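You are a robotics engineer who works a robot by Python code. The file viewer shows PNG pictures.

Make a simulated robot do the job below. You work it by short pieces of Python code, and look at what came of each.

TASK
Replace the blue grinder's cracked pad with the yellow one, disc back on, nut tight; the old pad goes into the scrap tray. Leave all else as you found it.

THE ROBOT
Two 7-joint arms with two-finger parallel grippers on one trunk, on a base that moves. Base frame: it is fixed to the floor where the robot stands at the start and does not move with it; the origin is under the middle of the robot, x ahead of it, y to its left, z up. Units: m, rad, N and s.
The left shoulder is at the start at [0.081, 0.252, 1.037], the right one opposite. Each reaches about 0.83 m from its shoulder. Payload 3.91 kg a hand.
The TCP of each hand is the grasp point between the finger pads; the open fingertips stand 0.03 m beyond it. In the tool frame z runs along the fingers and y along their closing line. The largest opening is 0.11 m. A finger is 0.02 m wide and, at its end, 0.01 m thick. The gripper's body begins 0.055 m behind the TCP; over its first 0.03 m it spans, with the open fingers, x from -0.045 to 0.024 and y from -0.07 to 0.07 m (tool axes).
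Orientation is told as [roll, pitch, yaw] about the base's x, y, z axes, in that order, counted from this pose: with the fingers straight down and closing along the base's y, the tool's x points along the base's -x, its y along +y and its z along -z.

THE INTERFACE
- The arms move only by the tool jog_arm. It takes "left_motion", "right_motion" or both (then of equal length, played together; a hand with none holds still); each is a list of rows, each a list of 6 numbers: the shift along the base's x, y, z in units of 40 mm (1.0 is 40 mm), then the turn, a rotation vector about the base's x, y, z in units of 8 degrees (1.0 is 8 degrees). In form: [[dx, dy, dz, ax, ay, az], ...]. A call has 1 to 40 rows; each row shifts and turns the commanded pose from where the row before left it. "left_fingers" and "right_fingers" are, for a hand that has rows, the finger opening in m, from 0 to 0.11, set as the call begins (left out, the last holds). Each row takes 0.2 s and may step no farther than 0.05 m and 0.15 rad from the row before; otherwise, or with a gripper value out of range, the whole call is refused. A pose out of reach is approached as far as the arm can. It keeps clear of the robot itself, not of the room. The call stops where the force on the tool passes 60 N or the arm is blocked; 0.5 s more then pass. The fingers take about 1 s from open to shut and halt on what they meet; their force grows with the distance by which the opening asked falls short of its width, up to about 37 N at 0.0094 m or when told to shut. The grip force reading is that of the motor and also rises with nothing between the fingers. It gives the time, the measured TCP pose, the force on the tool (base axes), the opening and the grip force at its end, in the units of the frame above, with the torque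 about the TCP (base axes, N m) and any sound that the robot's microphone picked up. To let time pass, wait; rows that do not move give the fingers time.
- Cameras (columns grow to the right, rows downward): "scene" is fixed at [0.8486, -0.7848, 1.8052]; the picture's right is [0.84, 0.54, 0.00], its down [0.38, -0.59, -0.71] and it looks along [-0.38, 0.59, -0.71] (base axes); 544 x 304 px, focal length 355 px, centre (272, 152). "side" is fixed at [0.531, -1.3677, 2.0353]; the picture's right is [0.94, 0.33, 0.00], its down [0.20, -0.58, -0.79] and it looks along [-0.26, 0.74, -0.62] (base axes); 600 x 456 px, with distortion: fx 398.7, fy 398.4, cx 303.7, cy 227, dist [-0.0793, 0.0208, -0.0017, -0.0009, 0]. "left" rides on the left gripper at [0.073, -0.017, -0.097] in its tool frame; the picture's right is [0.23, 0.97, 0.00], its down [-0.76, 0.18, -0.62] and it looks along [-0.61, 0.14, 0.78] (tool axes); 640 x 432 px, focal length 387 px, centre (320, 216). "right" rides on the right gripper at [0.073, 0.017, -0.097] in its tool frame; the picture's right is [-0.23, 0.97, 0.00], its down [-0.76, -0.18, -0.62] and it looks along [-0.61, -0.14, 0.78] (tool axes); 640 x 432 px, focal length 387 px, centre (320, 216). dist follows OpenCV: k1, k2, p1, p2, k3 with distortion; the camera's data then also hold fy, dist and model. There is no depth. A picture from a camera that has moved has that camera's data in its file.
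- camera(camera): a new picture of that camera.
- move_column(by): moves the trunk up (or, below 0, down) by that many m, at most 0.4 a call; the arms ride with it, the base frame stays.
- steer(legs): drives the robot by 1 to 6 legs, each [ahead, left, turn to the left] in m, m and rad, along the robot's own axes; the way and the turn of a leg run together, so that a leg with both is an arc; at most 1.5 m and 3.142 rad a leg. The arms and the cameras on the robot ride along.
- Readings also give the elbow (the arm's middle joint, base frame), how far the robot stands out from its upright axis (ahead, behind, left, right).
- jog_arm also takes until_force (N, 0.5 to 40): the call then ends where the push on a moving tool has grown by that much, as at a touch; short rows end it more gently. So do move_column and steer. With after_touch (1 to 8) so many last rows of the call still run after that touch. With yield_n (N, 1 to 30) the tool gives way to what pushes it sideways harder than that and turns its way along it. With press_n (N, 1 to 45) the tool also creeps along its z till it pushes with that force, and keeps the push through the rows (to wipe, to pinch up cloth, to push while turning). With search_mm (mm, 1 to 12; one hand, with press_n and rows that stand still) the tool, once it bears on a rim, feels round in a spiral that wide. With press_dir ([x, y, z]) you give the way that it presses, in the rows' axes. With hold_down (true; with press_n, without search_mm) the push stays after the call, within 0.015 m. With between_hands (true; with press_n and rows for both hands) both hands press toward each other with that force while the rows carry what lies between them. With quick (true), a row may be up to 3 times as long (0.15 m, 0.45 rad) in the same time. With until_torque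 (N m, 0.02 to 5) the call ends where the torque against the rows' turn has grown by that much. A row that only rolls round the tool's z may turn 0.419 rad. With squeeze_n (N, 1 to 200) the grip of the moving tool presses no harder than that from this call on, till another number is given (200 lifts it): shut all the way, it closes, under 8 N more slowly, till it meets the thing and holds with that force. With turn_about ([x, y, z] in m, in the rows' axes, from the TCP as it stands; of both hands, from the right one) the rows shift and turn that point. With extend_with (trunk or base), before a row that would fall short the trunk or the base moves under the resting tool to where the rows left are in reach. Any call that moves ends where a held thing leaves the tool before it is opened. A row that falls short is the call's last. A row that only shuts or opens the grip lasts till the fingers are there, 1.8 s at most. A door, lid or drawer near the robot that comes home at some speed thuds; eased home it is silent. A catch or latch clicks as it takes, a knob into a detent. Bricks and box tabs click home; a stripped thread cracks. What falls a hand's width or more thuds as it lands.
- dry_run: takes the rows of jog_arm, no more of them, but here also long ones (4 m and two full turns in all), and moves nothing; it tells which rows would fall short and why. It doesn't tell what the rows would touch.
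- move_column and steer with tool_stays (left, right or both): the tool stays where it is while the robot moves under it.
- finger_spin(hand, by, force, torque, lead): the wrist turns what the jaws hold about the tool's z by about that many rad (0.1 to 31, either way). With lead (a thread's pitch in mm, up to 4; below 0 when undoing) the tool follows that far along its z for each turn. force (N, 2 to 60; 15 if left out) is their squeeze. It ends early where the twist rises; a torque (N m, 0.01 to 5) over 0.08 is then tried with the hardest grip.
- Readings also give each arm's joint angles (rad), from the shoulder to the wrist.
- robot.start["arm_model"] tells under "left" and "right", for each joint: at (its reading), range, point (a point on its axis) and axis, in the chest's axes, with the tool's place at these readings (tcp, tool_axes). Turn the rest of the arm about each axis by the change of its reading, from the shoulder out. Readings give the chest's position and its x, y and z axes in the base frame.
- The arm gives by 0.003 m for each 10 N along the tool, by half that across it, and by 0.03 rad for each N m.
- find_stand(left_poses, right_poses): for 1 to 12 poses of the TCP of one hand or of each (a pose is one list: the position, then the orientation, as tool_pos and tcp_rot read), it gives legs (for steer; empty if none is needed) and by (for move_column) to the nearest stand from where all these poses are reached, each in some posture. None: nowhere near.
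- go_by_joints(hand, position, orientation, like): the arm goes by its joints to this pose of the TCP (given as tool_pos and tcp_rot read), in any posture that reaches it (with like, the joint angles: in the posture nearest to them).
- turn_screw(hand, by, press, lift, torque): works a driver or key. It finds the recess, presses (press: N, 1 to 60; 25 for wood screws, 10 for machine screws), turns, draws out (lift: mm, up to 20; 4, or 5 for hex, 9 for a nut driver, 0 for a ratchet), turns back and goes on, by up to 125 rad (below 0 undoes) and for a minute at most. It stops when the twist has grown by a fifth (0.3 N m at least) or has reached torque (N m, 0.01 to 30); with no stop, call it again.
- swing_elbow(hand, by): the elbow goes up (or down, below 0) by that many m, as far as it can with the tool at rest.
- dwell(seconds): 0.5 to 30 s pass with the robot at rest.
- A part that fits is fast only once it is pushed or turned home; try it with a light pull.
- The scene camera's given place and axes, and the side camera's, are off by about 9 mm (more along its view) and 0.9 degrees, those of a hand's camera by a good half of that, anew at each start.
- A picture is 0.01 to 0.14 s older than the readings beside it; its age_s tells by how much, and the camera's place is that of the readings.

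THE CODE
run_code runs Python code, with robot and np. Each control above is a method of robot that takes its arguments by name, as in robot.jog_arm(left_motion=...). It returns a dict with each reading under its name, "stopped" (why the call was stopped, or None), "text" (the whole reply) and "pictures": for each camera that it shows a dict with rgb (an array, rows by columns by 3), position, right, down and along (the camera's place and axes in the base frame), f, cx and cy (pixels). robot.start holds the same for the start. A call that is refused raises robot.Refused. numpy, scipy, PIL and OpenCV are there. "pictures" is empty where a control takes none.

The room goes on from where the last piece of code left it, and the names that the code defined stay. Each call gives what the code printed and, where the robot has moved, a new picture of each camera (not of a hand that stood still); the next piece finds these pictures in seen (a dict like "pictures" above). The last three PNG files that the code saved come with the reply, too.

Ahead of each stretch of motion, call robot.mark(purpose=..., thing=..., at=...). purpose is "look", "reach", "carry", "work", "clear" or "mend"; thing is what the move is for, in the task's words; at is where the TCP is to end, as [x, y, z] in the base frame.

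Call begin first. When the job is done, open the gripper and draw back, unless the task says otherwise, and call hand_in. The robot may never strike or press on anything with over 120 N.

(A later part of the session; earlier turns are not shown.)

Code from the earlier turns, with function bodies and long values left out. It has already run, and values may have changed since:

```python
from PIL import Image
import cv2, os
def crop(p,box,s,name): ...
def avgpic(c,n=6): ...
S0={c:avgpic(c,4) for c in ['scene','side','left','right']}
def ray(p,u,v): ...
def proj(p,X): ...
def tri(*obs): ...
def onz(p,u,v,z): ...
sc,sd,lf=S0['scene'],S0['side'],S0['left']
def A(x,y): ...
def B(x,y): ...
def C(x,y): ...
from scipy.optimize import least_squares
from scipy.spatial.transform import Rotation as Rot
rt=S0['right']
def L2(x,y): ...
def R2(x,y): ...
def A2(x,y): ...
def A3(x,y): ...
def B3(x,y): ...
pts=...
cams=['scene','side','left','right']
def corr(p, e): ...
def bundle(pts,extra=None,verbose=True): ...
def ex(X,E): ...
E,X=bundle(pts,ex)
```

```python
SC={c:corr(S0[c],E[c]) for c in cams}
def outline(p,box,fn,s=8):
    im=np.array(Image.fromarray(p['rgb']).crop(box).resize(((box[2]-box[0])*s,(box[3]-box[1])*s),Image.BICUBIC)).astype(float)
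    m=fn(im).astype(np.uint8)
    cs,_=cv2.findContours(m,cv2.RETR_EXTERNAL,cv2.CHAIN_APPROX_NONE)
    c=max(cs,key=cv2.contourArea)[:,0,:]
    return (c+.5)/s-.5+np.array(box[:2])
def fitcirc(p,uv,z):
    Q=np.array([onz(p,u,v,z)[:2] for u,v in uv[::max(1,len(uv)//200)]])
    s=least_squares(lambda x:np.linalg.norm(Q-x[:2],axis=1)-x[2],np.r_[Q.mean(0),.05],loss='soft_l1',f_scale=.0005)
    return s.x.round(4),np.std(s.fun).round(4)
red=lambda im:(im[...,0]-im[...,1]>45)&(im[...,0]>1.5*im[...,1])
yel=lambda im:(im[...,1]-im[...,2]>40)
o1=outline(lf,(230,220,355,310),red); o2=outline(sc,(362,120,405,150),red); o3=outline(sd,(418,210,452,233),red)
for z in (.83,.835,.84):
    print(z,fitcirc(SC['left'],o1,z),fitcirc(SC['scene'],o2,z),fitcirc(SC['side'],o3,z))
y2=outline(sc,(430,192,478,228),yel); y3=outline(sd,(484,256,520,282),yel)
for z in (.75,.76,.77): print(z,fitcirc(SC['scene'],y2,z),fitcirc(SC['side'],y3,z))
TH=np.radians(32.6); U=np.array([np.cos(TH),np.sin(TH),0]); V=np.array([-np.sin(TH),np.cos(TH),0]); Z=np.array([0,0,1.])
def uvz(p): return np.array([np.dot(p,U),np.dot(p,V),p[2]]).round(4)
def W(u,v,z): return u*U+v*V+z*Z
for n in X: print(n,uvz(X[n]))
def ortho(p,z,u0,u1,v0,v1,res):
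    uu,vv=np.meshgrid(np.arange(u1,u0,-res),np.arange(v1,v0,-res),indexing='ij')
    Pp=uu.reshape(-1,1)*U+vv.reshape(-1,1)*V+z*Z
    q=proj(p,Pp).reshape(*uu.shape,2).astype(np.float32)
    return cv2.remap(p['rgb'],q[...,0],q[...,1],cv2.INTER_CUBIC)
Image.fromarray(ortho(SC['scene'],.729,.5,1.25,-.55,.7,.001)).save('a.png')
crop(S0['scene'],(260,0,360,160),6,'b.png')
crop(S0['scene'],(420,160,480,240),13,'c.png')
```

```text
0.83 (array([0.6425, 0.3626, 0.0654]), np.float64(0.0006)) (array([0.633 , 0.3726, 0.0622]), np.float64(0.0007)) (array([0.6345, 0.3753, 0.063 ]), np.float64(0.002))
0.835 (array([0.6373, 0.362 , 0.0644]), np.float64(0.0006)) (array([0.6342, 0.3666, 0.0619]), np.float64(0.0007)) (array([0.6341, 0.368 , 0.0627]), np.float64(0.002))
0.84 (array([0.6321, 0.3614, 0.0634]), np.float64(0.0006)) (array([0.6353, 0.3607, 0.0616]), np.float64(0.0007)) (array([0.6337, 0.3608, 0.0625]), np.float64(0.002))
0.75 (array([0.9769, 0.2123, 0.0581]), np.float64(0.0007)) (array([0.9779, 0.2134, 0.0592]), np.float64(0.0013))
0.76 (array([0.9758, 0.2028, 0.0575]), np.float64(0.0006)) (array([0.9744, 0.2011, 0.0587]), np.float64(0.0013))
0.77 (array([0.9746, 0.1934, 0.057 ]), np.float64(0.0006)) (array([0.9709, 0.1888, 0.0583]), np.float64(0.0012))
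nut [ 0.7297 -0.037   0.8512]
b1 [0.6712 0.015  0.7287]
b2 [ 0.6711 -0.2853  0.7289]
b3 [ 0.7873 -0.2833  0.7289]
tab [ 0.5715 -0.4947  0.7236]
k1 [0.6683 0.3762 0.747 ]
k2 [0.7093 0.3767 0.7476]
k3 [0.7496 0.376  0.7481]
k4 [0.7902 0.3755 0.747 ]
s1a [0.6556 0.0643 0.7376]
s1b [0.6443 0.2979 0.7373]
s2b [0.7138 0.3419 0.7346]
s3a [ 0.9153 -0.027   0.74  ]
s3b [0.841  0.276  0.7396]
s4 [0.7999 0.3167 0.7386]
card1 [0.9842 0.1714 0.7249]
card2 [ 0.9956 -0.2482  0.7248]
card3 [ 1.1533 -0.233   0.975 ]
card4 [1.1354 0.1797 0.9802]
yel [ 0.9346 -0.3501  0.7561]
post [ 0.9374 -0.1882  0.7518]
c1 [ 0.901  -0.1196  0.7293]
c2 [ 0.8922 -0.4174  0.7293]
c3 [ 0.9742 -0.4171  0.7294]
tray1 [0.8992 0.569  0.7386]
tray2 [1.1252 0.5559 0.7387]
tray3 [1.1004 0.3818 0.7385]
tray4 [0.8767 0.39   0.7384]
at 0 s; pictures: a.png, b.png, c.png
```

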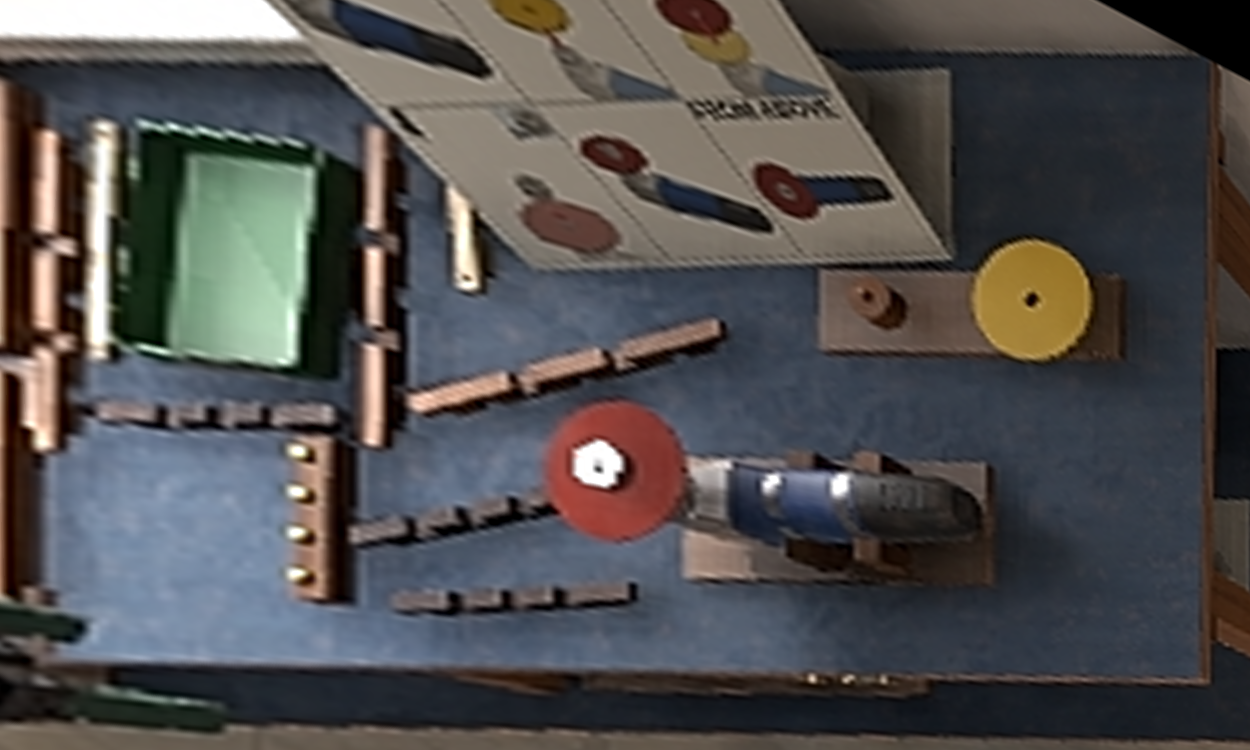

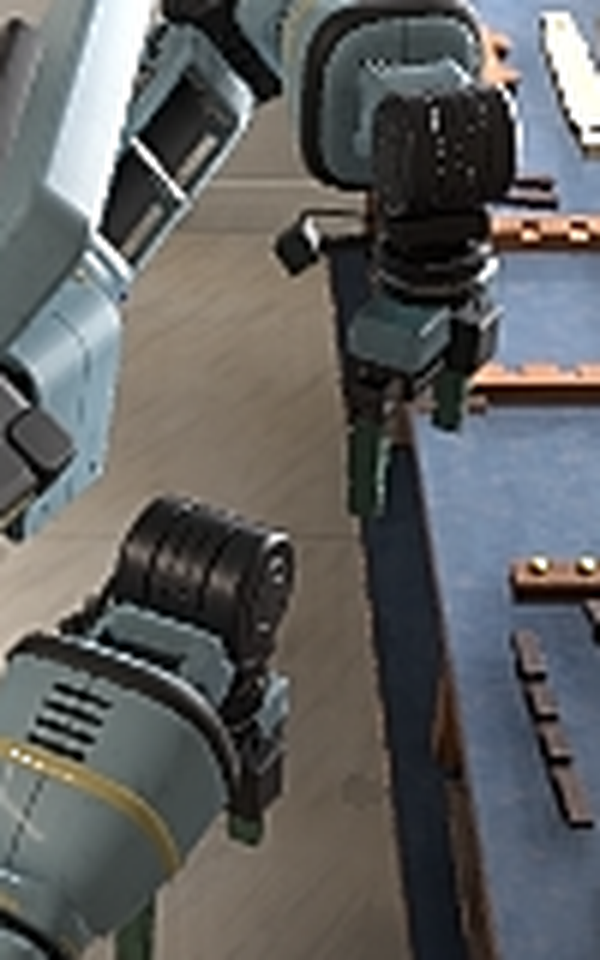

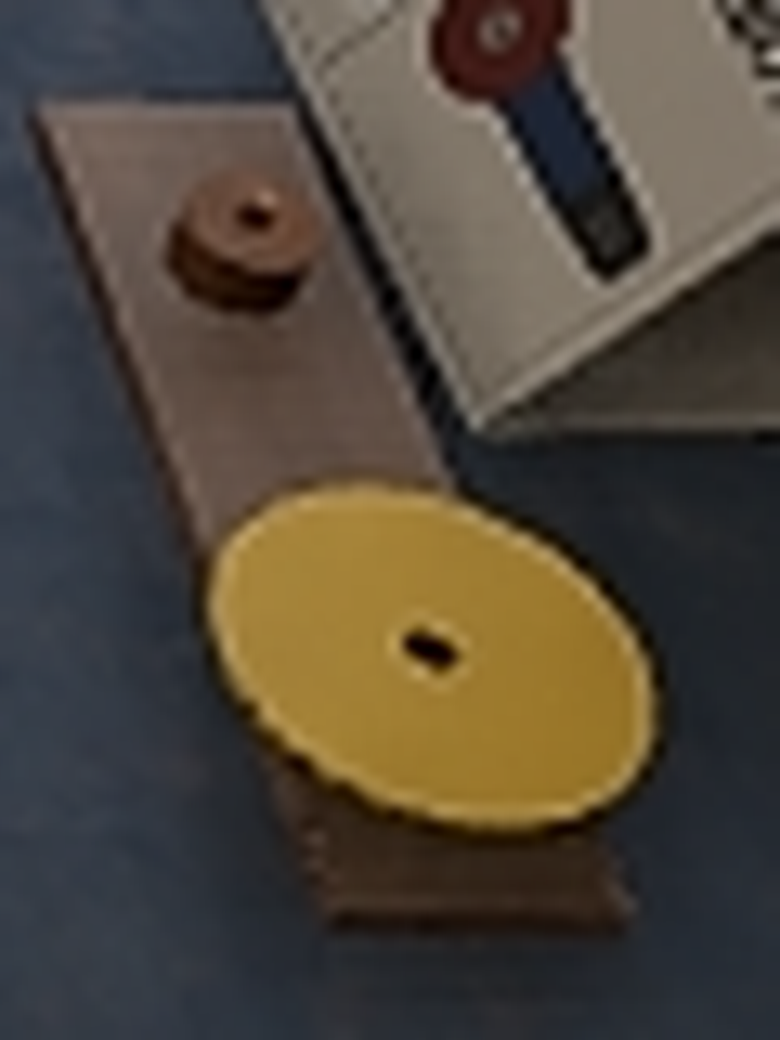

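```python
AM=robot.start['arm_model']
R0=np.diag([-1.,1,-1])
def rpy2R(r): return Rot.from_euler('xyz',r).as_matrix()@R0
def R2rpy(R): return Rot.from_matrix(R@R0.T).as_euler('xyz')
def rod(a,t):
    K=np.array([[0,-a[2],a[1]],[a[2],0,-a[0]],[-a[1],a[0],0]]); return np.eye(3)+np.sin(t)*K+(1-np.cos(t))*K@K
AMn={h:{k:np.array(v,float) for k,v in AM[h].items()} for h in AM}
def fk(h,q):
    m=AMn[h]; R=np.eye(3); t=np.zeros(3); ps=[]
    for i in range(7):
        p=m['point'][i]; ps.append(R@p+t)
        Ri=rod(m['axis'][i]/np.linalg.norm(m['axis'][i]),q[i]-m['at'][i])
        t=t+R@(p-Ri@p); R=R@Ri
    return R@m['tcp']+t, R@m['tool_axes'].T, np.array(ps)
CH0=np.array(robot.start['chest position']); CR0=np.array(robot.start['chest axes']).T
p,R,ps=fk('right',AM['right']['at']); print(CH0+CR0@p,(CR0@R).round(3),CH0+CR0@ps[3])
def chest(b):
    Rz=rod(Z,b[2]); return np.r_[b[:2],0]+Rz@CH0, Rz@CR0
def iks(h,ch,P,R,n=25,seed=0):
    c,cr=ch; Pl=cr.T@(P-c); Rl=cr.T@R; rg=AMn[h]['range']; rs=np.random.RandomState(seed); out=[]
    def f(q):
        p,Rr,_=fk(h,q); return np.r_[p-Pl,.2*Rot.from_matrix(Rr@Rl.T).as_rotvec()]
    for k in range(n):
        s=least_squares(f,rs.uniform(rg[:,0]+.1,rg[:,1]-.1),bounds=(rg[:,0],rg[:,1]),max_nfev=40)
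        if s.cost<1e-7:
            q=s.x; out.append((np.minimum(q-rg[:,0],rg[:,1]-q).min(),q,c+cr@fk(h,q)[2][3]))
    return sorted(out,key=lambda a:-a[0])
def hd(deg): return np.cos(np.radians(deg))*U+np.sin(np.radians(deg))*V
def Rside(h,head,tilt=0):
    t=np.radians(tilt); z=hd(head)*np.cos(t)-Z*np.sin(t); up=hd(head)*np.sin(t)+Z*np.cos(t)
    y=up if h=='right' else -up
    return np.array([np.cross(y,z),y,z]).T
def Rdown(head): return rod(Z,TH+np.radians(head))@R0
def stand(su,sv,yaw):
    a=TH+np.radians(yaw); s=W(su,sv,0)-rod(Z,a)@np.array([.081,-.252,0]); return np.array([s[0],s[1],a])
SP=W(.7297,-.037,.838); YP=W(.935,-.355,.765); TR=W(.97,.46,.765)
def pinch(h,c,head,tilt,d): R=Rside(h,head,tilt); return c-d*R[:,2],R
import time; t0=time.time()
b=stand(.34,-.03,10); print(b,uvz(np.r_[b[:2],0])); ch=chest(b)
for nm,h,(P_,R_) in [('nut','right',(SP+.033*Z,Rdown(10))),('pad','right',pinch('right',SP,25,0,.07)),('pad0','right',pinch('right',SP,0,0,.07)),('tray','right',pinch('right',TR,35,35,.07)),('yel','right',pinch('right',YP+.02*Z,25,22,.07)),('disc','left',pinch('left',SP,-60,0,.088)),('hold','left',pinch('left',W(.6,.45,.9),-30,0,.088))]:
    o=iks(h,ch,P_,R_,16); print(nm,len(o))
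    for m,q,e in o[:5]: print('   ',round(m,2),q.round(2),uvz(e))
print(time.time()-t0)
crop(S0['side'],(220,100,440,380),4,'a.png')
```

```text
[ 0.43015654 -0.0323      1.00159394] [[-1.    -0.     0.001]
 [-0.     1.    -0.   ]
 [-0.001 -0.    -1.   ]] [ 0.40897349 -0.3093      1.05721479]
[0.07240033 0.28857801 0.74351026] [0.2165 0.2041 0.    ]
nut 4
    0.41 [ 2.26  1.15 -1.61  2.02 -1.52  1.59 -2.27] [ 0.5512 -0.2886  1.0523]
    0.4 [-0.22  2.17  0.68  2.02  1.85 -1.21  0.81] [ 0.5451 -0.263   1.1615]
    0.37 [-0.18  2.19  0.63  2.02  1.88 -1.18  0.8 ] [ 0.5447 -0.2585  1.1701]
    0.22 [ 1.85  1.11 -1.12  2.02 -1.62  1.78 -2.26] [ 0.5543 -0.2832  0.9971]
pad 11
    0.08 [-0.25  0.7   0.35  2.44  2.67  0.08 -0.38] [ 0.2156 -0.2791  0.8519]
    0.08 [-0.2   1.91 -0.37  2.44 -1.29 -1.32 -2.24] [ 0.4837 -0.3277  1.0878]
    0.08 [ 0.5   1.69 -0.93  2.44 -1.33 -1.05 -2.31] [ 0.4162 -0.3555  1.0517]
    0.08 [-0.29  0.77  0.33  2.44  2.13  0.13  0.19] [ 0.2246 -0.2942  0.8676]
    0.08 [-0.94  1.4   0.62  2.44 -1.36 -0.82 -2.38] [ 0.3589 -0.3631  1.0118]
pad0 0
tray 7
    0.32 [ 1.89 -0.05 -1.5   0.93 -2.54  0.72 -0.67] [0.6459 0.0705 0.9511]
    0.26 [ 1.64 -0.14 -0.96  0.93  0.31 -0.85  2.1 ] [0.614  0.0894 0.89  ]
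    0.2 [ 1.56 -0.21 -0.76  0.93  0.19 -0.87  1.96] [0.5977 0.1044 0.8743]
    0.13 [ 1.5  -0.27 -0.59  0.93  0.09 -0.89  1.84] [0.5827 0.1198 0.8651]
    0.04 [ 1.65 -0.13 -0.98  0.93 -2.82  0.84 -1.02] [0.616  0.0878 0.8924]
yel 7
    0.69 [ 0.73  1.14  0.08  1.    2.18 -0.86  0.3 ] [ 0.4405 -0.3212  0.9076]
    0.53 [ 0.73  1.2  -0.03  1.    2.33 -0.81  0.25] [ 0.4391 -0.3281  0.9228]
    0.38 [-0.62  1.8   0.4   1.   -2.49 -0.76 -0.48] [ 0.485  -0.3313  1.0431]
    0.37 [ 1.38  0.53  1.21  1.    0.61 -1.63  0.16] [ 0.5719 -0.1857  0.8547]
    0.27 [ 0.88  0.87  0.5   1.   -1.56  1.15 -2.73] [ 0.4682 -0.2764  0.8516]
disc 7
    0.45 [ 1.36  0.04 -1.37  1.68 -0.17 -0.31  2.5 ] [0.4879 0.4927 0.8027]
    0.27 [ 0.96 -0.13 -0.95  1.68 -2.48  0.45 -1.95] [0.3966 0.4227 0.7396]
    0.15 [ 0.81 -0.26 -0.79  1.68  0.77 -0.59  0.88] [0.3586 0.3783 0.7333]
    0.12 [ 1.71  0.05 -1.73  1.68 -0.7  -0.48 -2.89] [0.5479 0.5054 0.8878]
    0.1 [ 1.7   0.05 -1.72  1.68 -0.69 -0.48 -2.9 ] [0.5471 0.5056 0.8862]
hold 0
6.705329418182373
at 0 s; pictures: a.png
```

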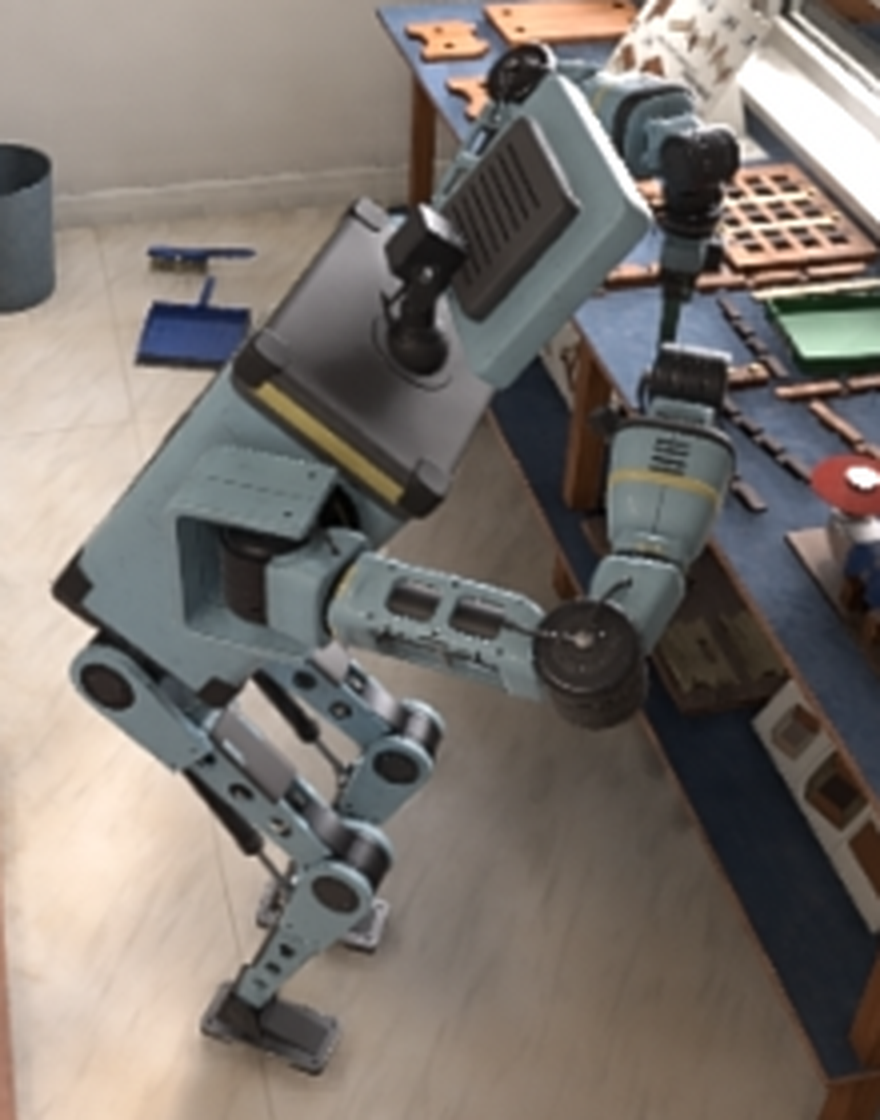

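```python
b=stand(.31,-.02,8); print(b,uvz(np.r_[b[:2],0])); ch=chest(b)
for nm,h,(P_,R_) in [('nut','right',(SP+.033*Z,Rdown(25))),('pad','right',pinch('right',SP,25,0,.07)),('padup','right',pinch('right',SP+.04*Z,25,0,.07)),('tray','right',pinch('right',TR,35,32,.07)),('yel','right',pinch('right',YP,20,22,.07)),('disc','left',pinch('left',SP,-60,0,.088)),('disc75','left',pinch('left',SP,-75,0,.088)),('hold','left',pinch('left',W(.58,.40,.88),-70,0,.088))]:
    o=iks(h,ch,P_,R_,30); print(nm,len(o))
    for m,q,e in o[:6]: print('   ',round(m,2),q.round(2),uvz(e))
```

```text
[0.04643958 0.28879355 0.70860368] [0.1947 0.2183 0.    ]
nut 10
    0.47 [-0.61  2.09  1.16  1.9   1.72 -1.44  0.51] [ 0.5271 -0.267   1.0968]
    0.38 [ 2.42  1.07 -1.83  1.9  -1.46  1.5  -2.62] [ 0.5281 -0.2699  1.0782]
    0.33 [-0.36  2.18  0.83  1.9  -1.3   1.27 -2.67] [ 0.5252 -0.2527  1.1433]
    0.25 [-0.19  2.31  0.56  1.9   1.98 -1.1   0.41] [ 0.5236 -0.2277  1.1889]
    0.19 [-0.14  2.37  0.47  1.9   2.05 -1.03  0.37] [ 0.5231 -0.2142  1.2063]
    0.13 [ 1.74  1.   -0.95  1.9   1.43 -1.88  0.51] [ 0.5342 -0.2586  0.9712]
pad 16
    0.15 [ 0.14  1.7  -0.49  2.36 -1.3  -0.99 -2.25] [ 0.3917 -0.344   1.0522]
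    0.15 [-0.14  0.8   0.29  2.36  2.68  0.09 -0.32] [ 0.2166 -0.2814  0.8507]
    0.15 [ 0.73  1.64 -1.03  2.36 -1.31 -0.9  -2.28] [ 0.3713 -0.3489  1.0364]
    0.15 [-0.2   0.95  0.26  2.36 -1.16 -0.22 -2.71] [ 0.2357 -0.3087  0.8856]
    0.15 [ 0.48  1.65 -0.8   2.36  1.83  0.93  0.87] [ 0.377  -0.3478  1.0409]
    0.15 [ 0.67  1.64 -0.98  2.36  1.83  0.91  0.87] [ 0.3724 -0.3487  1.0373]
padup 16
    0.06 [-0.95  1.37  0.85  2.45  1.94  0.64  0.74] [ 0.3121 -0.354   1.0167]
    0.06 [ 0.38  1.82 -0.68  2.45 -1.22 -1.   -2.22] [ 0.3908 -0.3393  1.096 ]
    0.06 [ 0.75  1.75 -0.99  2.45 -1.23 -0.89 -2.27] [ 0.366  -0.3478  1.0741]
    0.06 [-0.31  1.04  0.42  2.45  2.26  0.28  0.27] [ 0.2461 -0.3261  0.9182]
    0.06 [-0.29  1.03  0.41  2.45  2.29  0.27  0.23] [ 0.2439 -0.3239  0.914 ]
    0.06 [-0.33  1.07  0.42  2.45  2.21  0.3   0.33] [ 0.2493 -0.329   0.9243]
tray 8
    0.31 [ 1.93 -0.09 -1.62  0.81 -2.49  0.57 -0.64] [0.6173 0.0841 0.9612]
    0.22 [ 1.78 -0.11 -1.28  0.81 -2.65  0.65 -0.87] [0.6052 0.087  0.9256]
    0.21 [ 1.63 -0.19 -0.89  0.81  0.29 -0.72  2.01] [0.5832 0.1041 0.8925]
    0.19 [ 1.61 -0.21 -0.83  0.81  0.26 -0.73  1.97] [0.579  0.1082 0.8883]
    0.11 [ 1.54 -0.29 -0.58  0.81  0.13 -0.75  1.8 ] [0.5621 0.1265 0.8761]
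    0.07 [ 1.67 -0.16 -0.99  0.81 -2.8   0.71 -1.06] [0.5895 0.0983 0.8998]
yel 16
    0.86 [ 1.04  0.8   0.44  0.89  1.46 -1.08  0.39] [ 0.4646 -0.2489  0.8495]
    0.86 [ 1.03  0.81  0.42  0.89  1.48 -1.07  0.39] [ 0.4627 -0.2512  0.8508]
    0.85 [ 0.96  1.03 -0.02  0.89  2.01 -0.83  0.33] [ 0.4384 -0.2908  0.8894]
    0.82 [ 1.12  0.71  0.63  0.89  1.24 -1.19  0.36] [ 0.4826 -0.2283  0.8415]
    0.8 [ 0.96  1.05 -0.07  0.89  2.06 -0.81  0.32] [ 0.4373 -0.2935  0.8936]
    0.66 [ 0.98  1.1  -0.19  0.89  2.2  -0.76  0.28] [ 0.4355 -0.3002  0.9053]
disc 13
    0.37 [ 1.21 -0.03 -1.16  1.6   0.31 -0.3   1.83] [0.4457 0.469  0.7752]
    0.34 [ 1.16 -0.06 -1.1   1.6   0.44 -0.32  1.63] [0.4336 0.4597 0.7665]
    0.34 [ 1.42  0.03 -1.39  1.6  -0.28 -0.29  2.66] [0.4897 0.4947 0.817 ]
    0.33 [ 1.6   0.05 -1.58  1.6   2.54  0.38  0.05] [0.5207 0.5037 0.8593]
    0.32 [ 1.12 -0.08 -1.05  1.6   0.52 -0.34  1.5 ] [0.4239 0.4517 0.7605]
    0.25 [ 1.11 -0.08 -1.05  1.6  -2.61  0.35 -1.66] [0.4225 0.4505 0.7597]
disc75 13
    0.46 [ 1.68  0.06 -1.58  1.42  0.52  0.12  2.15] [0.5339 0.5106 0.8834]
    0.46 [ 1.78  0.05 -1.71  1.42  1.11  0.21  1.68] [0.5469 0.5102 0.9113]
    0.45 [ 1.8   0.05 -1.73  1.42 -1.98 -0.22 -1.5 ] [0.5487 0.5098 0.9154]
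    0.45 [ 1.82  0.05 -1.76  1.42  1.22  0.24  1.61] [0.551  0.509  0.9214]
    0.43 [ 1.91  0.03 -1.87  1.42  1.41  0.34  1.52] [0.5595 0.5037 0.9455]
    0.4 [ 1.36 -0.   -1.16  1.42  1.74 -0.33  0.55] [0.4818 0.4834 0.8079]
hold 10
    0.31 [ 0.8   1.42 -0.69  2.2  -0.03  0.66  2.67] [0.2305 0.8069 0.9766]
    0.31 [ 1.83  1.47 -1.79  2.2   0.21  0.67  2.45] [0.2496 0.8115 1.0118]
    0.26 [ 0.39  1.13 -0.1   2.2   2.6  -0.76  0.02] [0.1985 0.7759 0.8909]
    0.19 [ 0.39  0.84  0.08  2.2  -0.88  0.96 -2.81] [0.1894 0.7237 0.8162]
    0.14 [ 0.52  1.33 -0.34  2.2  -0.23  0.68  2.86] [0.2165 0.7989 0.9456]
    0.09 [ 0.49  1.3  -0.29  2.2  -0.28  0.68  2.91] [0.2133 0.7963 0.9376]
at 0 s; pictures: none, as the robot has not moved
```

```python
b=stand(.30,-.015,8); th=b[2]
Vm=np.array([[np.sin(th)/th,-(1-np.cos(th))/th],[(1-np.cos(th))/th,np.sin(th)/th]])
al=np.linalg.solve(Vm,b[:2]); print(b,al)
robot.mark(purpose='reach',thing="the blue grinder's nut",at=(np.r_[b[:2],0]+rod(Z,th)@np.array([.43,-.033,1.0])).tolist())
ST=robot.steer(legs=[[float(al[0]),float(al[1]),float(th)]]); print(ST['text'])
```

```text
[0.0353212  0.28761811 0.70860368] [0.13573435 0.26296692]
time_s: 3.2
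left_tool_pos: [0.1015, 0.7819, 1.0618]
left_tcp_rot: [-0.001, 0.0, 0.706]
left_ft_force: [-0.1, 0.2, -0.2]
left_moment: [-0.01, -0.01, -0.04]
left_grip_width: 0.11
left_gripper_force: 0.1
left_joint angles: [0.44, 2.114, 0.602, 2.094, 2.243, -1.625, 0.752]
left_elbow: [-0.2048, 0.7749, 1.2168]
right_tool_pos: [0.3849, 0.5406, 1.0003]
right_tcp_rot: [-0.001, 0.002, 0.709]
right_ft_force: [-0.6, -0.9, -0.7]
right_moment: [0.01, -0.02, 0.01]
right_grip_width: 0.1103
right_gripper_force: 0.0
right_joint angles: [2.178, 0.251, -1.117, 1.819, -1.431, 2.011, -1.539]
right_elbow: [0.5477, 0.3135, 1.0562]
trunk travel left (down, up): [-0.298, 0.216]
robot x, y, heading: [0.0394, 0.2847, 0.707]
stands out: [0.491, 0.316, 0.609, 0.374]
chest position: [0.0857, 0.3267, 1.0476]
chest axes: [[0.6321, 0.5405, -0.5553], [-0.65, 0.7599, -0.0002], [0.4218, 0.3611, 0.8317]]
at 3 s; pictures: scene, right, left, side
```

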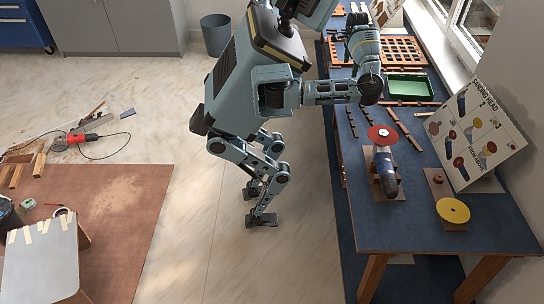

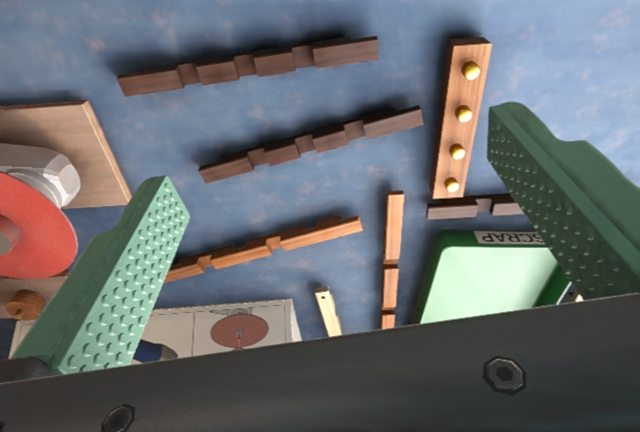

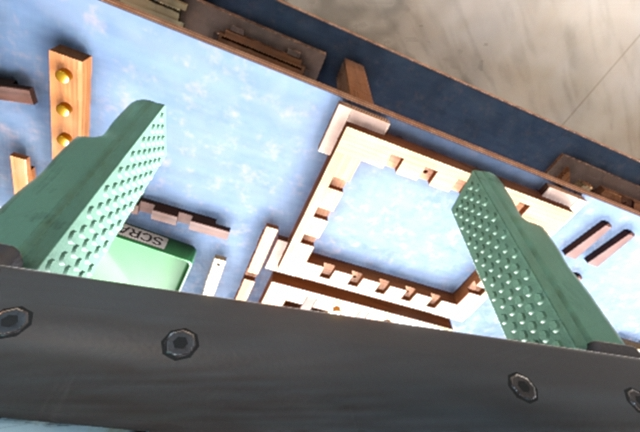

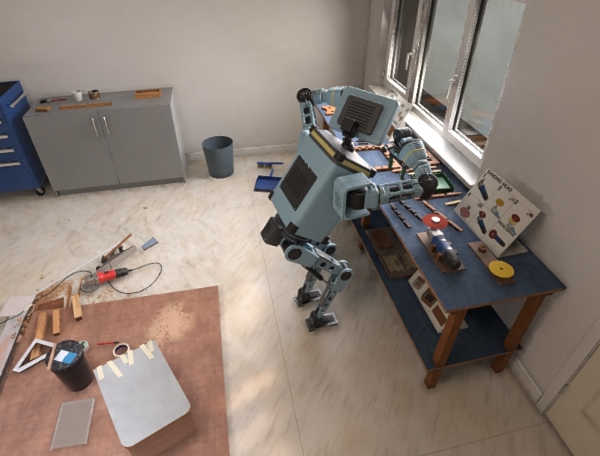

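```python
def snap(cs=cams,n=3):
    S={c:avgpic(c,n) for c in cs}
    for c in S: S[c]['name']=c
    return S
S1=snap()
crop(S1['right'],(0,20,320,350),3.5,'a.png')
crop(S1['right'],(300,20,620,350),3.5,'b.png')
crop(S1['left'],(0,20,280,310),3.5,'c.png')
```

```text
at 3 s; pictures: a.png, b.png, c.png
```

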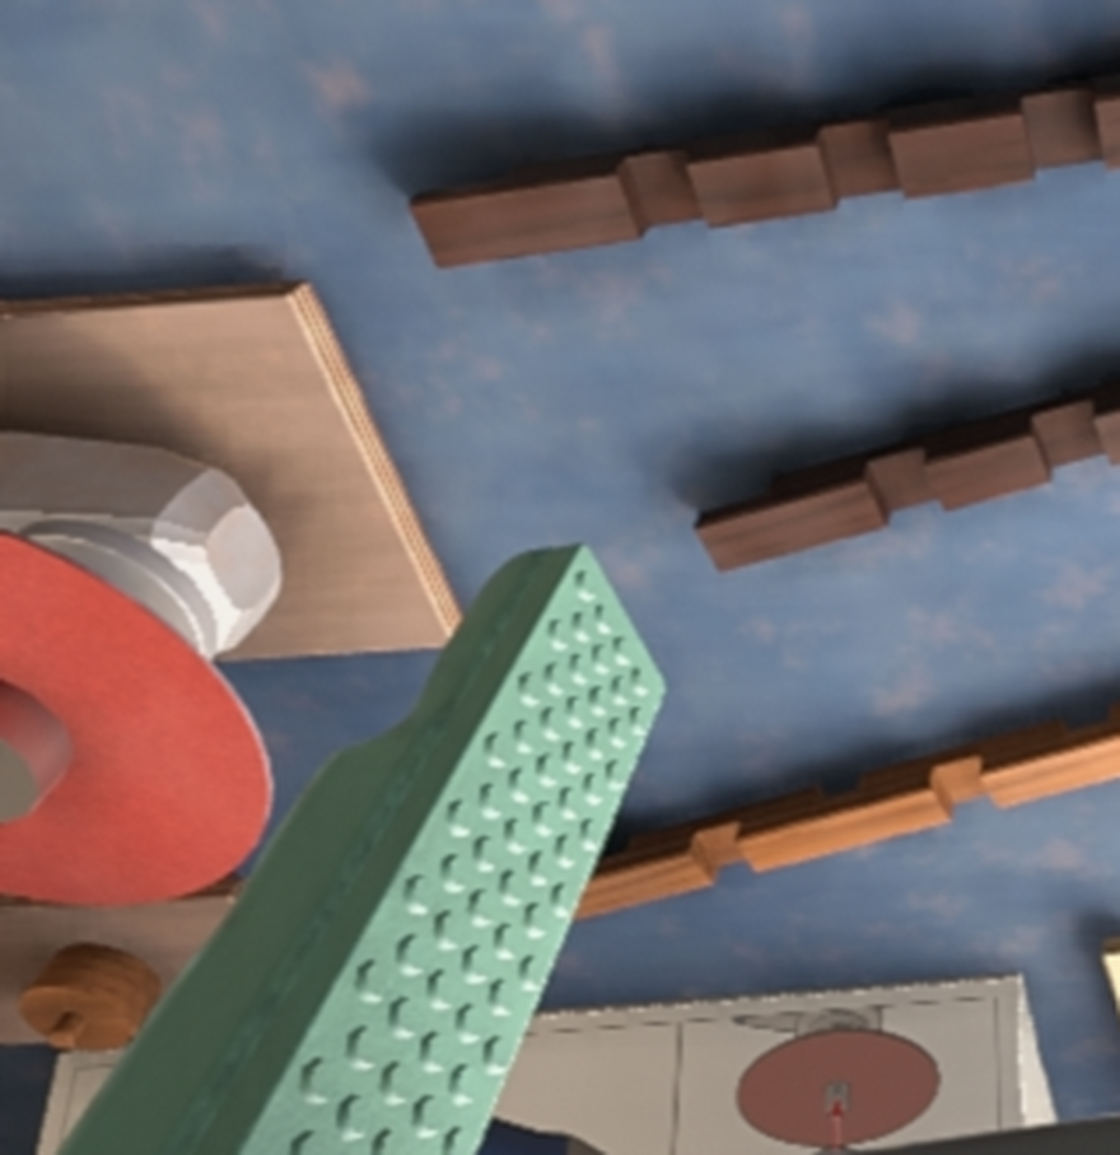

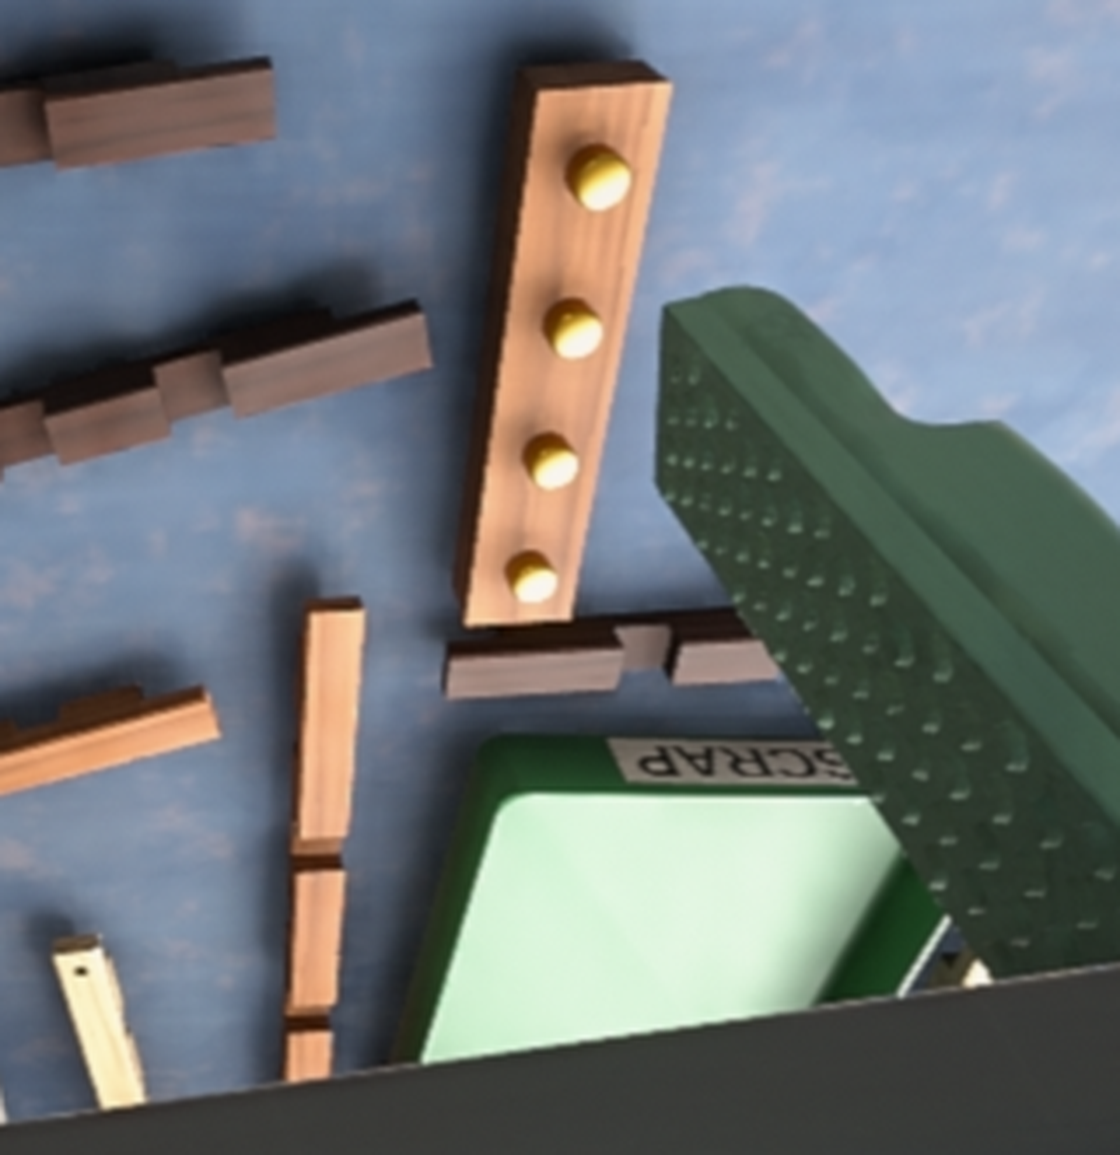

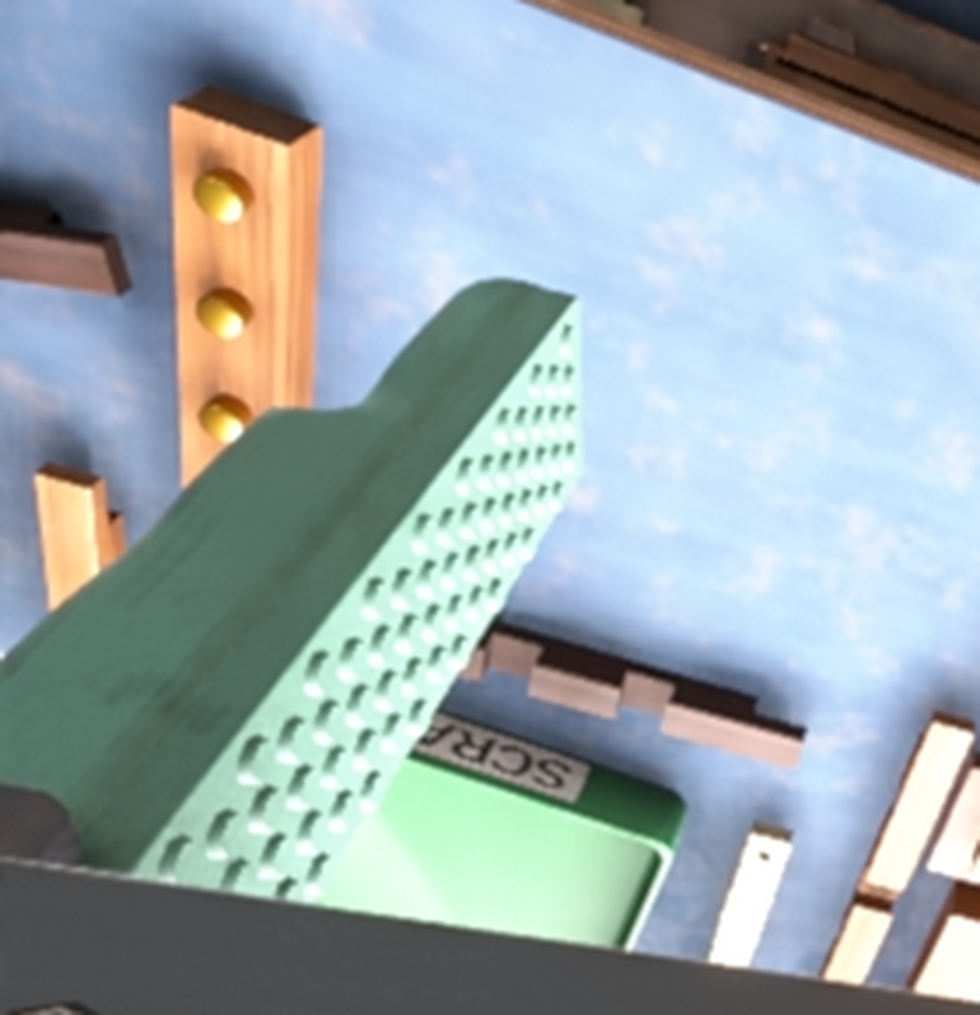

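```python
def mk(p,x0,y0,s): return lambda x,y:(p,x0+x/s-.5,y0+y/s-.5)
Ra=mk(S1['right'],0,20,3.5); Rb=mk(S1['right'],300,20,3.5); La=mk(S1['left'],0,20,3.5)
pts['b1'].append(Ra(289,295))
pts['b4']=[L2(80,819),Ra(446,645)]
pts['s1a'].append(Ra(427,241)); pts['s1a2']=[L2(113,541),Ra(441,268)]
pts['s1b'].append(Rb(274,103)); pts['s1b2']=[L2(822,283),Rb(275,137)]
pts['s2a2']=[L2(304,721),Ra(722,571)]
pts['s2b'].append(Rb(429,339)); pts['s2b2']=[L2(960,431),Rb(433,367),La(119,294)]
pts['s3b'].append(Rb(215,717))
pts['s4']+= [Rb(337,611),La(66,480)]
pts['k1']+=[Rb(601,182),La(220,198)]; pts['k2']+=[Rb(575,333),La(222,317)]; pts['k3']+=[Rb(553,465)]; pts['k4']+=[Rb(534,581)]
pts['kb1']=[L2(1055,204),Rb(539,88),La(172,106)]; pts['kb2']=[Rb(672,82),La(289,145)]; pts['kb3']=[L2(989,635),Rb(466,626)]
pts['card1'].append(Ra(1020,976))
pts['post'].append(Ra(64,1030))
pts['c1'].append(Ra(230,897))
pts['tray4']+= [Rb(503,797),L2(1036,772)]; pts['tray1'].append(La(668,848))
def toolcam(p,st,h):
    P_=np.array(st[h+'_tool_pos']); R_=rpy2R(st[h+'_tcp_rot']); q=dict(p)
    q['position']=R_.T@(np.array(p['position'])-P_)
    for k in('right','down','along'): q[k]=R_.T@np.array(p[k])
    return q
TC={h:toolcam(S1[h],ST,h) for h in('left','right')}
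for h in TC: print(h,[np.round(TC[h][k],4) for k in('position','right','down','along')],[np.round(toolcam(S0[h],robot.start,h)[k],4) for k in('position','along')])
tips={'right':[((1,-1),Ra(584,543)),((-1,-1),Ra(667,688)),((1,1),Rb(665,305)),((-1,1),Rb(655,483))],
      'left':[((1,-1),La(577,295)),((-1,-1),La(581,467)),((1,1),L2(538,598)),((-1,1),L2(460,737))]}
for h in tips:
    for (sx,sy),(p,u,v) in tips[h]: print(h,proj(TC[h],[.01*sx,.055*sy,.03])[0].round(1),round(u,1),round(v,1))
E,X=bundle(pts,ex)
for h in tips:
    for (sx,sy),(p,u,v) in tips[h]: print(h,onz(corr(TC[h],E[h]),u,v,.03))
```

```text
left [array([ 0.0726, -0.0169, -0.0975]), array([ 2.273e-01,  9.739e-01, -2.000e-04]), array([-0.7614,  0.1775, -0.6236]), array([-0.6073,  0.1418,  0.7819])] [array([ 0.072 , -0.0181, -0.0972]), array([-0.6067,  0.142 ,  0.7821])]
right [array([ 0.0741,  0.0181, -0.0966]), array([-0.2282,  0.9736, -0.0021]), array([-0.7589, -0.1793, -0.6261]), array([-0.6099, -0.1412,  0.7798])] [array([ 0.0717,  0.0168, -0.0977]), array([-0.6091, -0.1418,  0.7803])]
right [171.6 170.2] 166.4 174.6
right [193.9 210.3] 190.1 216.1
right [466.8 107.3] 489.5 106.6
right [466.6 157. ] 486.6 157.5
left [169.8 103.3] 164.4 103.8
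left [170.2 153.5] 165.5 152.9
left [465.7 166.2] 473.2 170.4
left [443.7 206.8] 450.9 210.1
cost 49.026281256684314
scene [ 0.0063 -0.0001 -0.0112  0.0087 -0.0136 -0.0024]
side [ 0.001  -0.0001  0.004   0.0034  0.0029 -0.0138]
left [-0.0025  0.001  -0.0051  0.0007  0.0014  0.0018]
right [-0.0035 -0.0044  0.0012 -0.0024  0.0052  0.0038]
nut [0.6289 0.3603 0.8583] [0.0032 0.0024 0.0034]
b1 [0.5517 0.371  0.736 ] [0.003  0.0022 0.0035]
b2 [0.7133 0.1199 0.7352] [0.0034 0.0025 0.0035]
b3 [0.81   0.185  0.7353] [0.0037 0.0035 0.0036]
tab [ 0.7437 -0.1069  0.726 ] [0.0036 0.0026 0.0037]
k1 [0.3543 0.6698 0.7575] [0.0026 0.0025 0.0037]
k2 [0.3876 0.6908 0.7585] [0.0027 0.0026 0.0037]
k3 [0.4212 0.7117 0.7587] [0.003  0.0034 0.0044]
k4 [0.4554 0.7335 0.7574] [0.0031 0.0031 0.0038]
s1a [0.5124 0.4043 0.7467] [0.003  0.0022 0.0035]
s1b [0.3771 0.5922 0.7465] [0.0026 0.0023 0.0036]
s2b [0.4098 0.6635 0.7464] [0.0028 0.003  0.0043]
s3a [0.7785 0.469  0.7473] [0.0038 0.0031 0.0038]
s3b [0.5521 0.6812 0.747 ] [0.0032 0.0029 0.0038]
s4 [0.4957 0.6914 0.7482] [0.0031 0.0028 0.0037]
card1 [0.7285 0.6717 0.7317] [0.0039 0.0033 0.004 ]
card2 [0.9651 0.324  0.7342] [0.0045 0.0114 0.0106]
card3 [1.0885 0.4185 0.985 ] [0.0059 0.016  0.0109]
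card4 [0.8509 0.7492 0.9931] [0.0042 0.0174 0.0097]
yel [0.9696 0.2077 0.7632] [0.0044 0.0098 0.0097]
post [0.8844 0.3397 0.7655] [0.0039 0.0031 0.0038]
c1 [0.8161 0.3801 0.7377] [0.0038 0.003  0.0037]
c2 [0.9702 0.1274 0.7376] [0.0042 0.0038 0.0038]
c3 [1.0386 0.1719 0.7376] [0.0044 0.0042 0.004 ]
tray1 [0.448  0.9307 0.7644] [0.0036 0.0036 0.0041]
tray2 [0.6407 1.0401 0.7645] [0.0043 0.0066 0.0042]
tray3 [0.713  0.8825 0.7643] [0.0041 0.0059 0.0042]
tray4 [0.5255 0.7751 0.7641] [0.0034 0.0036 0.0041]
b4 [0.6485 0.432  0.7434] [0.0042 0.0025 0.0045]
s1a2 [0.5189 0.4087 0.7463] [0.0032 0.0022 0.0042]
s1b2 [0.3835 0.5967 0.7466] [0.0027 0.0026 0.0046]
s2a2 [0.5782 0.5024 0.746 ] [0.0037 0.0025 0.0045]
s2b2 [0.4145 0.6669 0.7501] [0.0028 0.0026 0.0037]
kb1 [0.3449 0.6457 0.7517] [0.0026 0.0024 0.0037]
kb2 [0.3286 0.6726 0.7516] [0.0025 0.0025 0.0038]
kb3 [0.4828 0.7321 0.7475] [0.0036 0.0044 0.0055]
right [ 0.0136 -0.0576  0.03  ]
right [-0.0069 -0.0577  0.03  ]
right [0.0131 0.0594 0.03  ]
right [-0.0068  0.0592  0.03  ]
left [ 0.0091 -0.061   0.03  ]
left [-0.0111 -0.0609  0.03  ]
left [0.0085 0.0586 0.03  ]
left [-0.0121  0.0586  0.03  ]
at 3 s; pictures: none, as the robot has not moved
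```

```python
from scipy.interpolate import PchipInterpolator
from scipy.spatial.transform import RotationSpline, Slerp
def meas(h,st=None):
    st=st or ST; return np.array(st[h+'_tool_pos'],float),rpy2R(st[h+'_tcp_rot'])
def dense(way,blend=.0,m=400):
    Ps=np.array([w[0] for w in way]); Rs=Rot.from_matrix([w[1] for w in way])
    d=np.maximum(np.linalg.norm(np.diff(Ps,axis=0),axis=1),(Rs[1:]*Rs[:-1].inv()).magnitude()/3)+1e-6
    s=np.r_[0,np.cumsum(d)]; t=np.linspace(0,s[-1],m)
    Pd=PchipInterpolator(s,np.array([[p@U,p@V,p[2]] for p in Ps]))(t)@np.array([U,V,Z])
    Rd=Slerp(s,Rs)(np.clip(t,0,s[-1]))
    L=np.r_[0,np.cumsum(np.maximum(np.linalg.norm(np.diff(Pd,axis=0),axis=1),(Rd[1:]*Rd[:-1].inv()).magnitude()/3)+1e-9)]
    return L,Pd,Rd
def prof(n):
    v=np.minimum(1,np.minimum(np.arange(n)+.7,np.arange(n)[::-1]+.5)/2.5); return np.r_[0,np.cumsum(v)/v.sum()]
def nrows(way,step):
    L=dense(way)[0][-1]; n=1
    while np.diff(prof(n)).max()*L>step: n+=1
    return n
def rows(way,step=.035,n=None):
    L,Pd,Rd=dense(way); n=n or nrows(way,step); t=np.clip(prof(n)*L[-1],0,L[-1])
    Pp=np.array([np.interp(t,L,Pd[:,i]) for i in range(3)]).T; Rr=Slerp(L,Rd)(t)
    return np.c_[np.diff(Pp,axis=0)/.04,(Rr[1:]*Rr[:-1].inv()).as_rotvec()/np.radians(8)].tolist()
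CMD={h:meas(h) for h in('left','right')}
def plan(step=.035,**ways):
    ws={h:[CMD[h]]+list(w) for h,w in ways.items()}
    n=max(nrows(w,step) for w in ws.values())
    return {h+'_motion':rows(w,n=n) for h,w in ws.items()}
def dry(step=.035,**ways):
    a=plan(step,**ways); r=robot.dry_run(**a); print({k:len(v) for k,v in a.items()},r['text']); return r
def show(hs=('left','right')):
    print('t',ST['time_s'],'stopped:',ST['stopped'],'chest',ST['chest position'])
    for h in hs:
        P_,R_=meas(h); print(h,'uvz',uvz(P_),'err mm',(uvz(P_-CMD[h][0])*1e3).round(1),'rot err',Rot.from_matrix(R_@CMD[h][1].T).as_rotvec().round(3),'F',uvz(np.array(ST[h+'_ft_force'])).round(1),'M',ST[h+'_moment'],'w',ST[h+'_grip_width'],'gf',ST[h+'_gripper_force'],'\n    q',ST[h+'_joint angles'],'elbow',uvz(np.array(ST[h+'_elbow'])))
    known=tuple(robot.start.keys())
    for l in ST['text'].splitlines():
        if not l.startswith(known): print('  >',l)
def go(step=.035,left=None,right=None,hold=0,**kw):
    global ST
    ways={h:w for h,w in(('left',left),('right',right)) if w}
    a=plan(step,**ways)
    for k in a: a[k]+=[[0]*6]*hold
    ST=robot.jog_arm(**a,**kw)
    for h in ways: CMD[h]=ways[h][-1]
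    show(tuple(ways))
    for h in ways:
        if ST['stopped'] or np.linalg.norm(meas(h)[0]-CMD[h][0])>.003: CMD[h]=meas(h); print('resync',h)
SP=np.array([.629,.3603,.845]); print(uvz(SP))
wr=[(SP+.085*Z,Rdown(-30))]
wl=[(W(.60,.33,.92),Rside('left',-60,25)),pinch('left',SP,-70,0,.15)]
r=dry(right=wr,left=wl)
print(Rot.from_matrix(wl[0][1]@CMD['left'][1].T).magnitude())
```

```text
[ 0.724  -0.0354  0.845 ]
{'right_motion': 21, 'left_motion': 21} left hand would fall short: row 17, 18, 19, 20, 21 (row 17: joint 1, 2, 5 at its end (1 is at the shoulder); short by 0.02 m and 0.035 rad; another posture of the arm reaches the last pose; with extend_with the robot looks for a place from which the rows are in reach)
1.1907105528160777
at 3 s; pictures: scene, side
```

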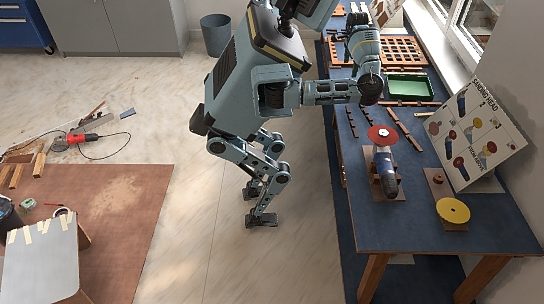

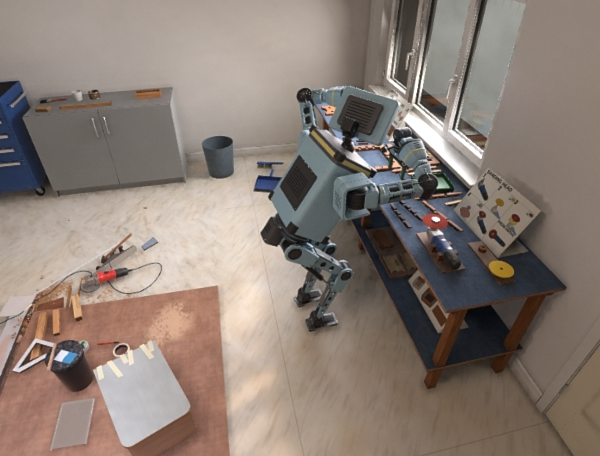

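```python
def chnow(): return np.array(ST['chest position']),np.array(ST['chest axes']).T
def iknear(h,P,R,q0,w=.003):
    c,cr=chnow(); Pl=cr.T@(P-c); Rl=cr.T@R; rg=AMn[h]['range']; q0=np.array(q0,float)
    def f(q):
        p,Rr,_=fk(h,q); return np.r_[p-Pl,.2*Rot.from_matrix(Rr@Rl.T).as_rotvec(),w*(q-q0)]
    s=least_squares(f,np.clip(q0,rg[:,0]+1e-3,rg[:,1]-1e-3),bounds=(rg[:,0],rg[:,1])); return s.x,np.linalg.norm(s.fun[:6])
def jpath(h,q1):
    c,cr=chnow(); q0=np.array(ST[h+'_joint angles'])
    for t in np.linspace(0,1,9):
        p,R_,ps=fk(h,q0+t*(q1-q0)); print(round(t,2),'tcp',uvz(c+cr@p),'wrist',uvz(c+cr@ps[5]),'elbow',uvz(c+cr@ps[3]))
PL=pinch('left',SP+.04*Z,-68,0,.20)
qL,e=iknear('left',*PL,[1.5,.4,-1.5,1.8,.2,.2,2.4]); print(qL.round(2),e); jpath('left',qL)
robot.mark(purpose='reach',thing="the blue grinder's nut",at=wr[-1][0].tolist())
go(right=wr,right_fingers=.06)
```

```text
[ 1.56  0.4  -1.4   1.95  0.18 -0.19  2.41] 3.740268889440131e-05
0.0 tcp [0.5069 0.6051 1.0625] wrist [0.507  0.6052 1.2525] elbow [0.2432 0.7616 1.2172]
0.12 tcp [0.5451 0.6709 1.0201] wrist [0.4999 0.6846 1.2041] elbow [0.2156 0.7937 1.1533]
0.25 tcp [0.5834 0.711  0.9634] wrist [0.5016 0.7316 1.1336] elbow [0.2081 0.8114 1.0808]
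0.38 tcp [0.6287 0.7105 0.9026] wrist [0.5182 0.7384 1.0546] elbow [0.2225 0.8138 1.0078]
0.5 tcp [0.6806 0.6624 0.8533] wrist [0.5475 0.7036 0.9824] elbow [0.2571 0.8005 0.9427]
0.62 tcp [0.728  0.5678 0.8291] wrist [0.5799 0.6324 0.929 ] elbow [0.3072 0.7723 0.8923]
0.75 tcp [0.7512 0.4366 0.8345] wrist [0.6024 0.5357 0.8989] elbow [0.3661 0.7308 0.8614]
0.88 tcp [0.7287 0.2881 0.8606] wrist [0.6033 0.4283 0.8877] elbow [0.426  0.6784 0.8516]
1.0 tcp [0.6491 0.1501 0.885 ] wrist [0.578  0.3263 0.885 ] elbow [0.4795 0.6179 0.8616]
t 5.9 stopped: None chest [0.0859, 0.3267, 1.0472]
right uvz [ 0.7235 -0.0362  0.9285] err mm [-0.5 -0.8 -1.5] rot err [-0.     0.002 -0.001] F [-0.2 -0.3  0.4] M [0.02, -0.01, -0.02] w 0.0601 gf 0.1 
    q [2.288, 1.054, -1.482, 1.852, -1.452, 1.745, -1.667] elbow [ 0.5252 -0.2663  1.0632]
  > right joints allow a turn about the tool's z of: [4.712, -1.222]
at 6 s; pictures: scene, right, side
```

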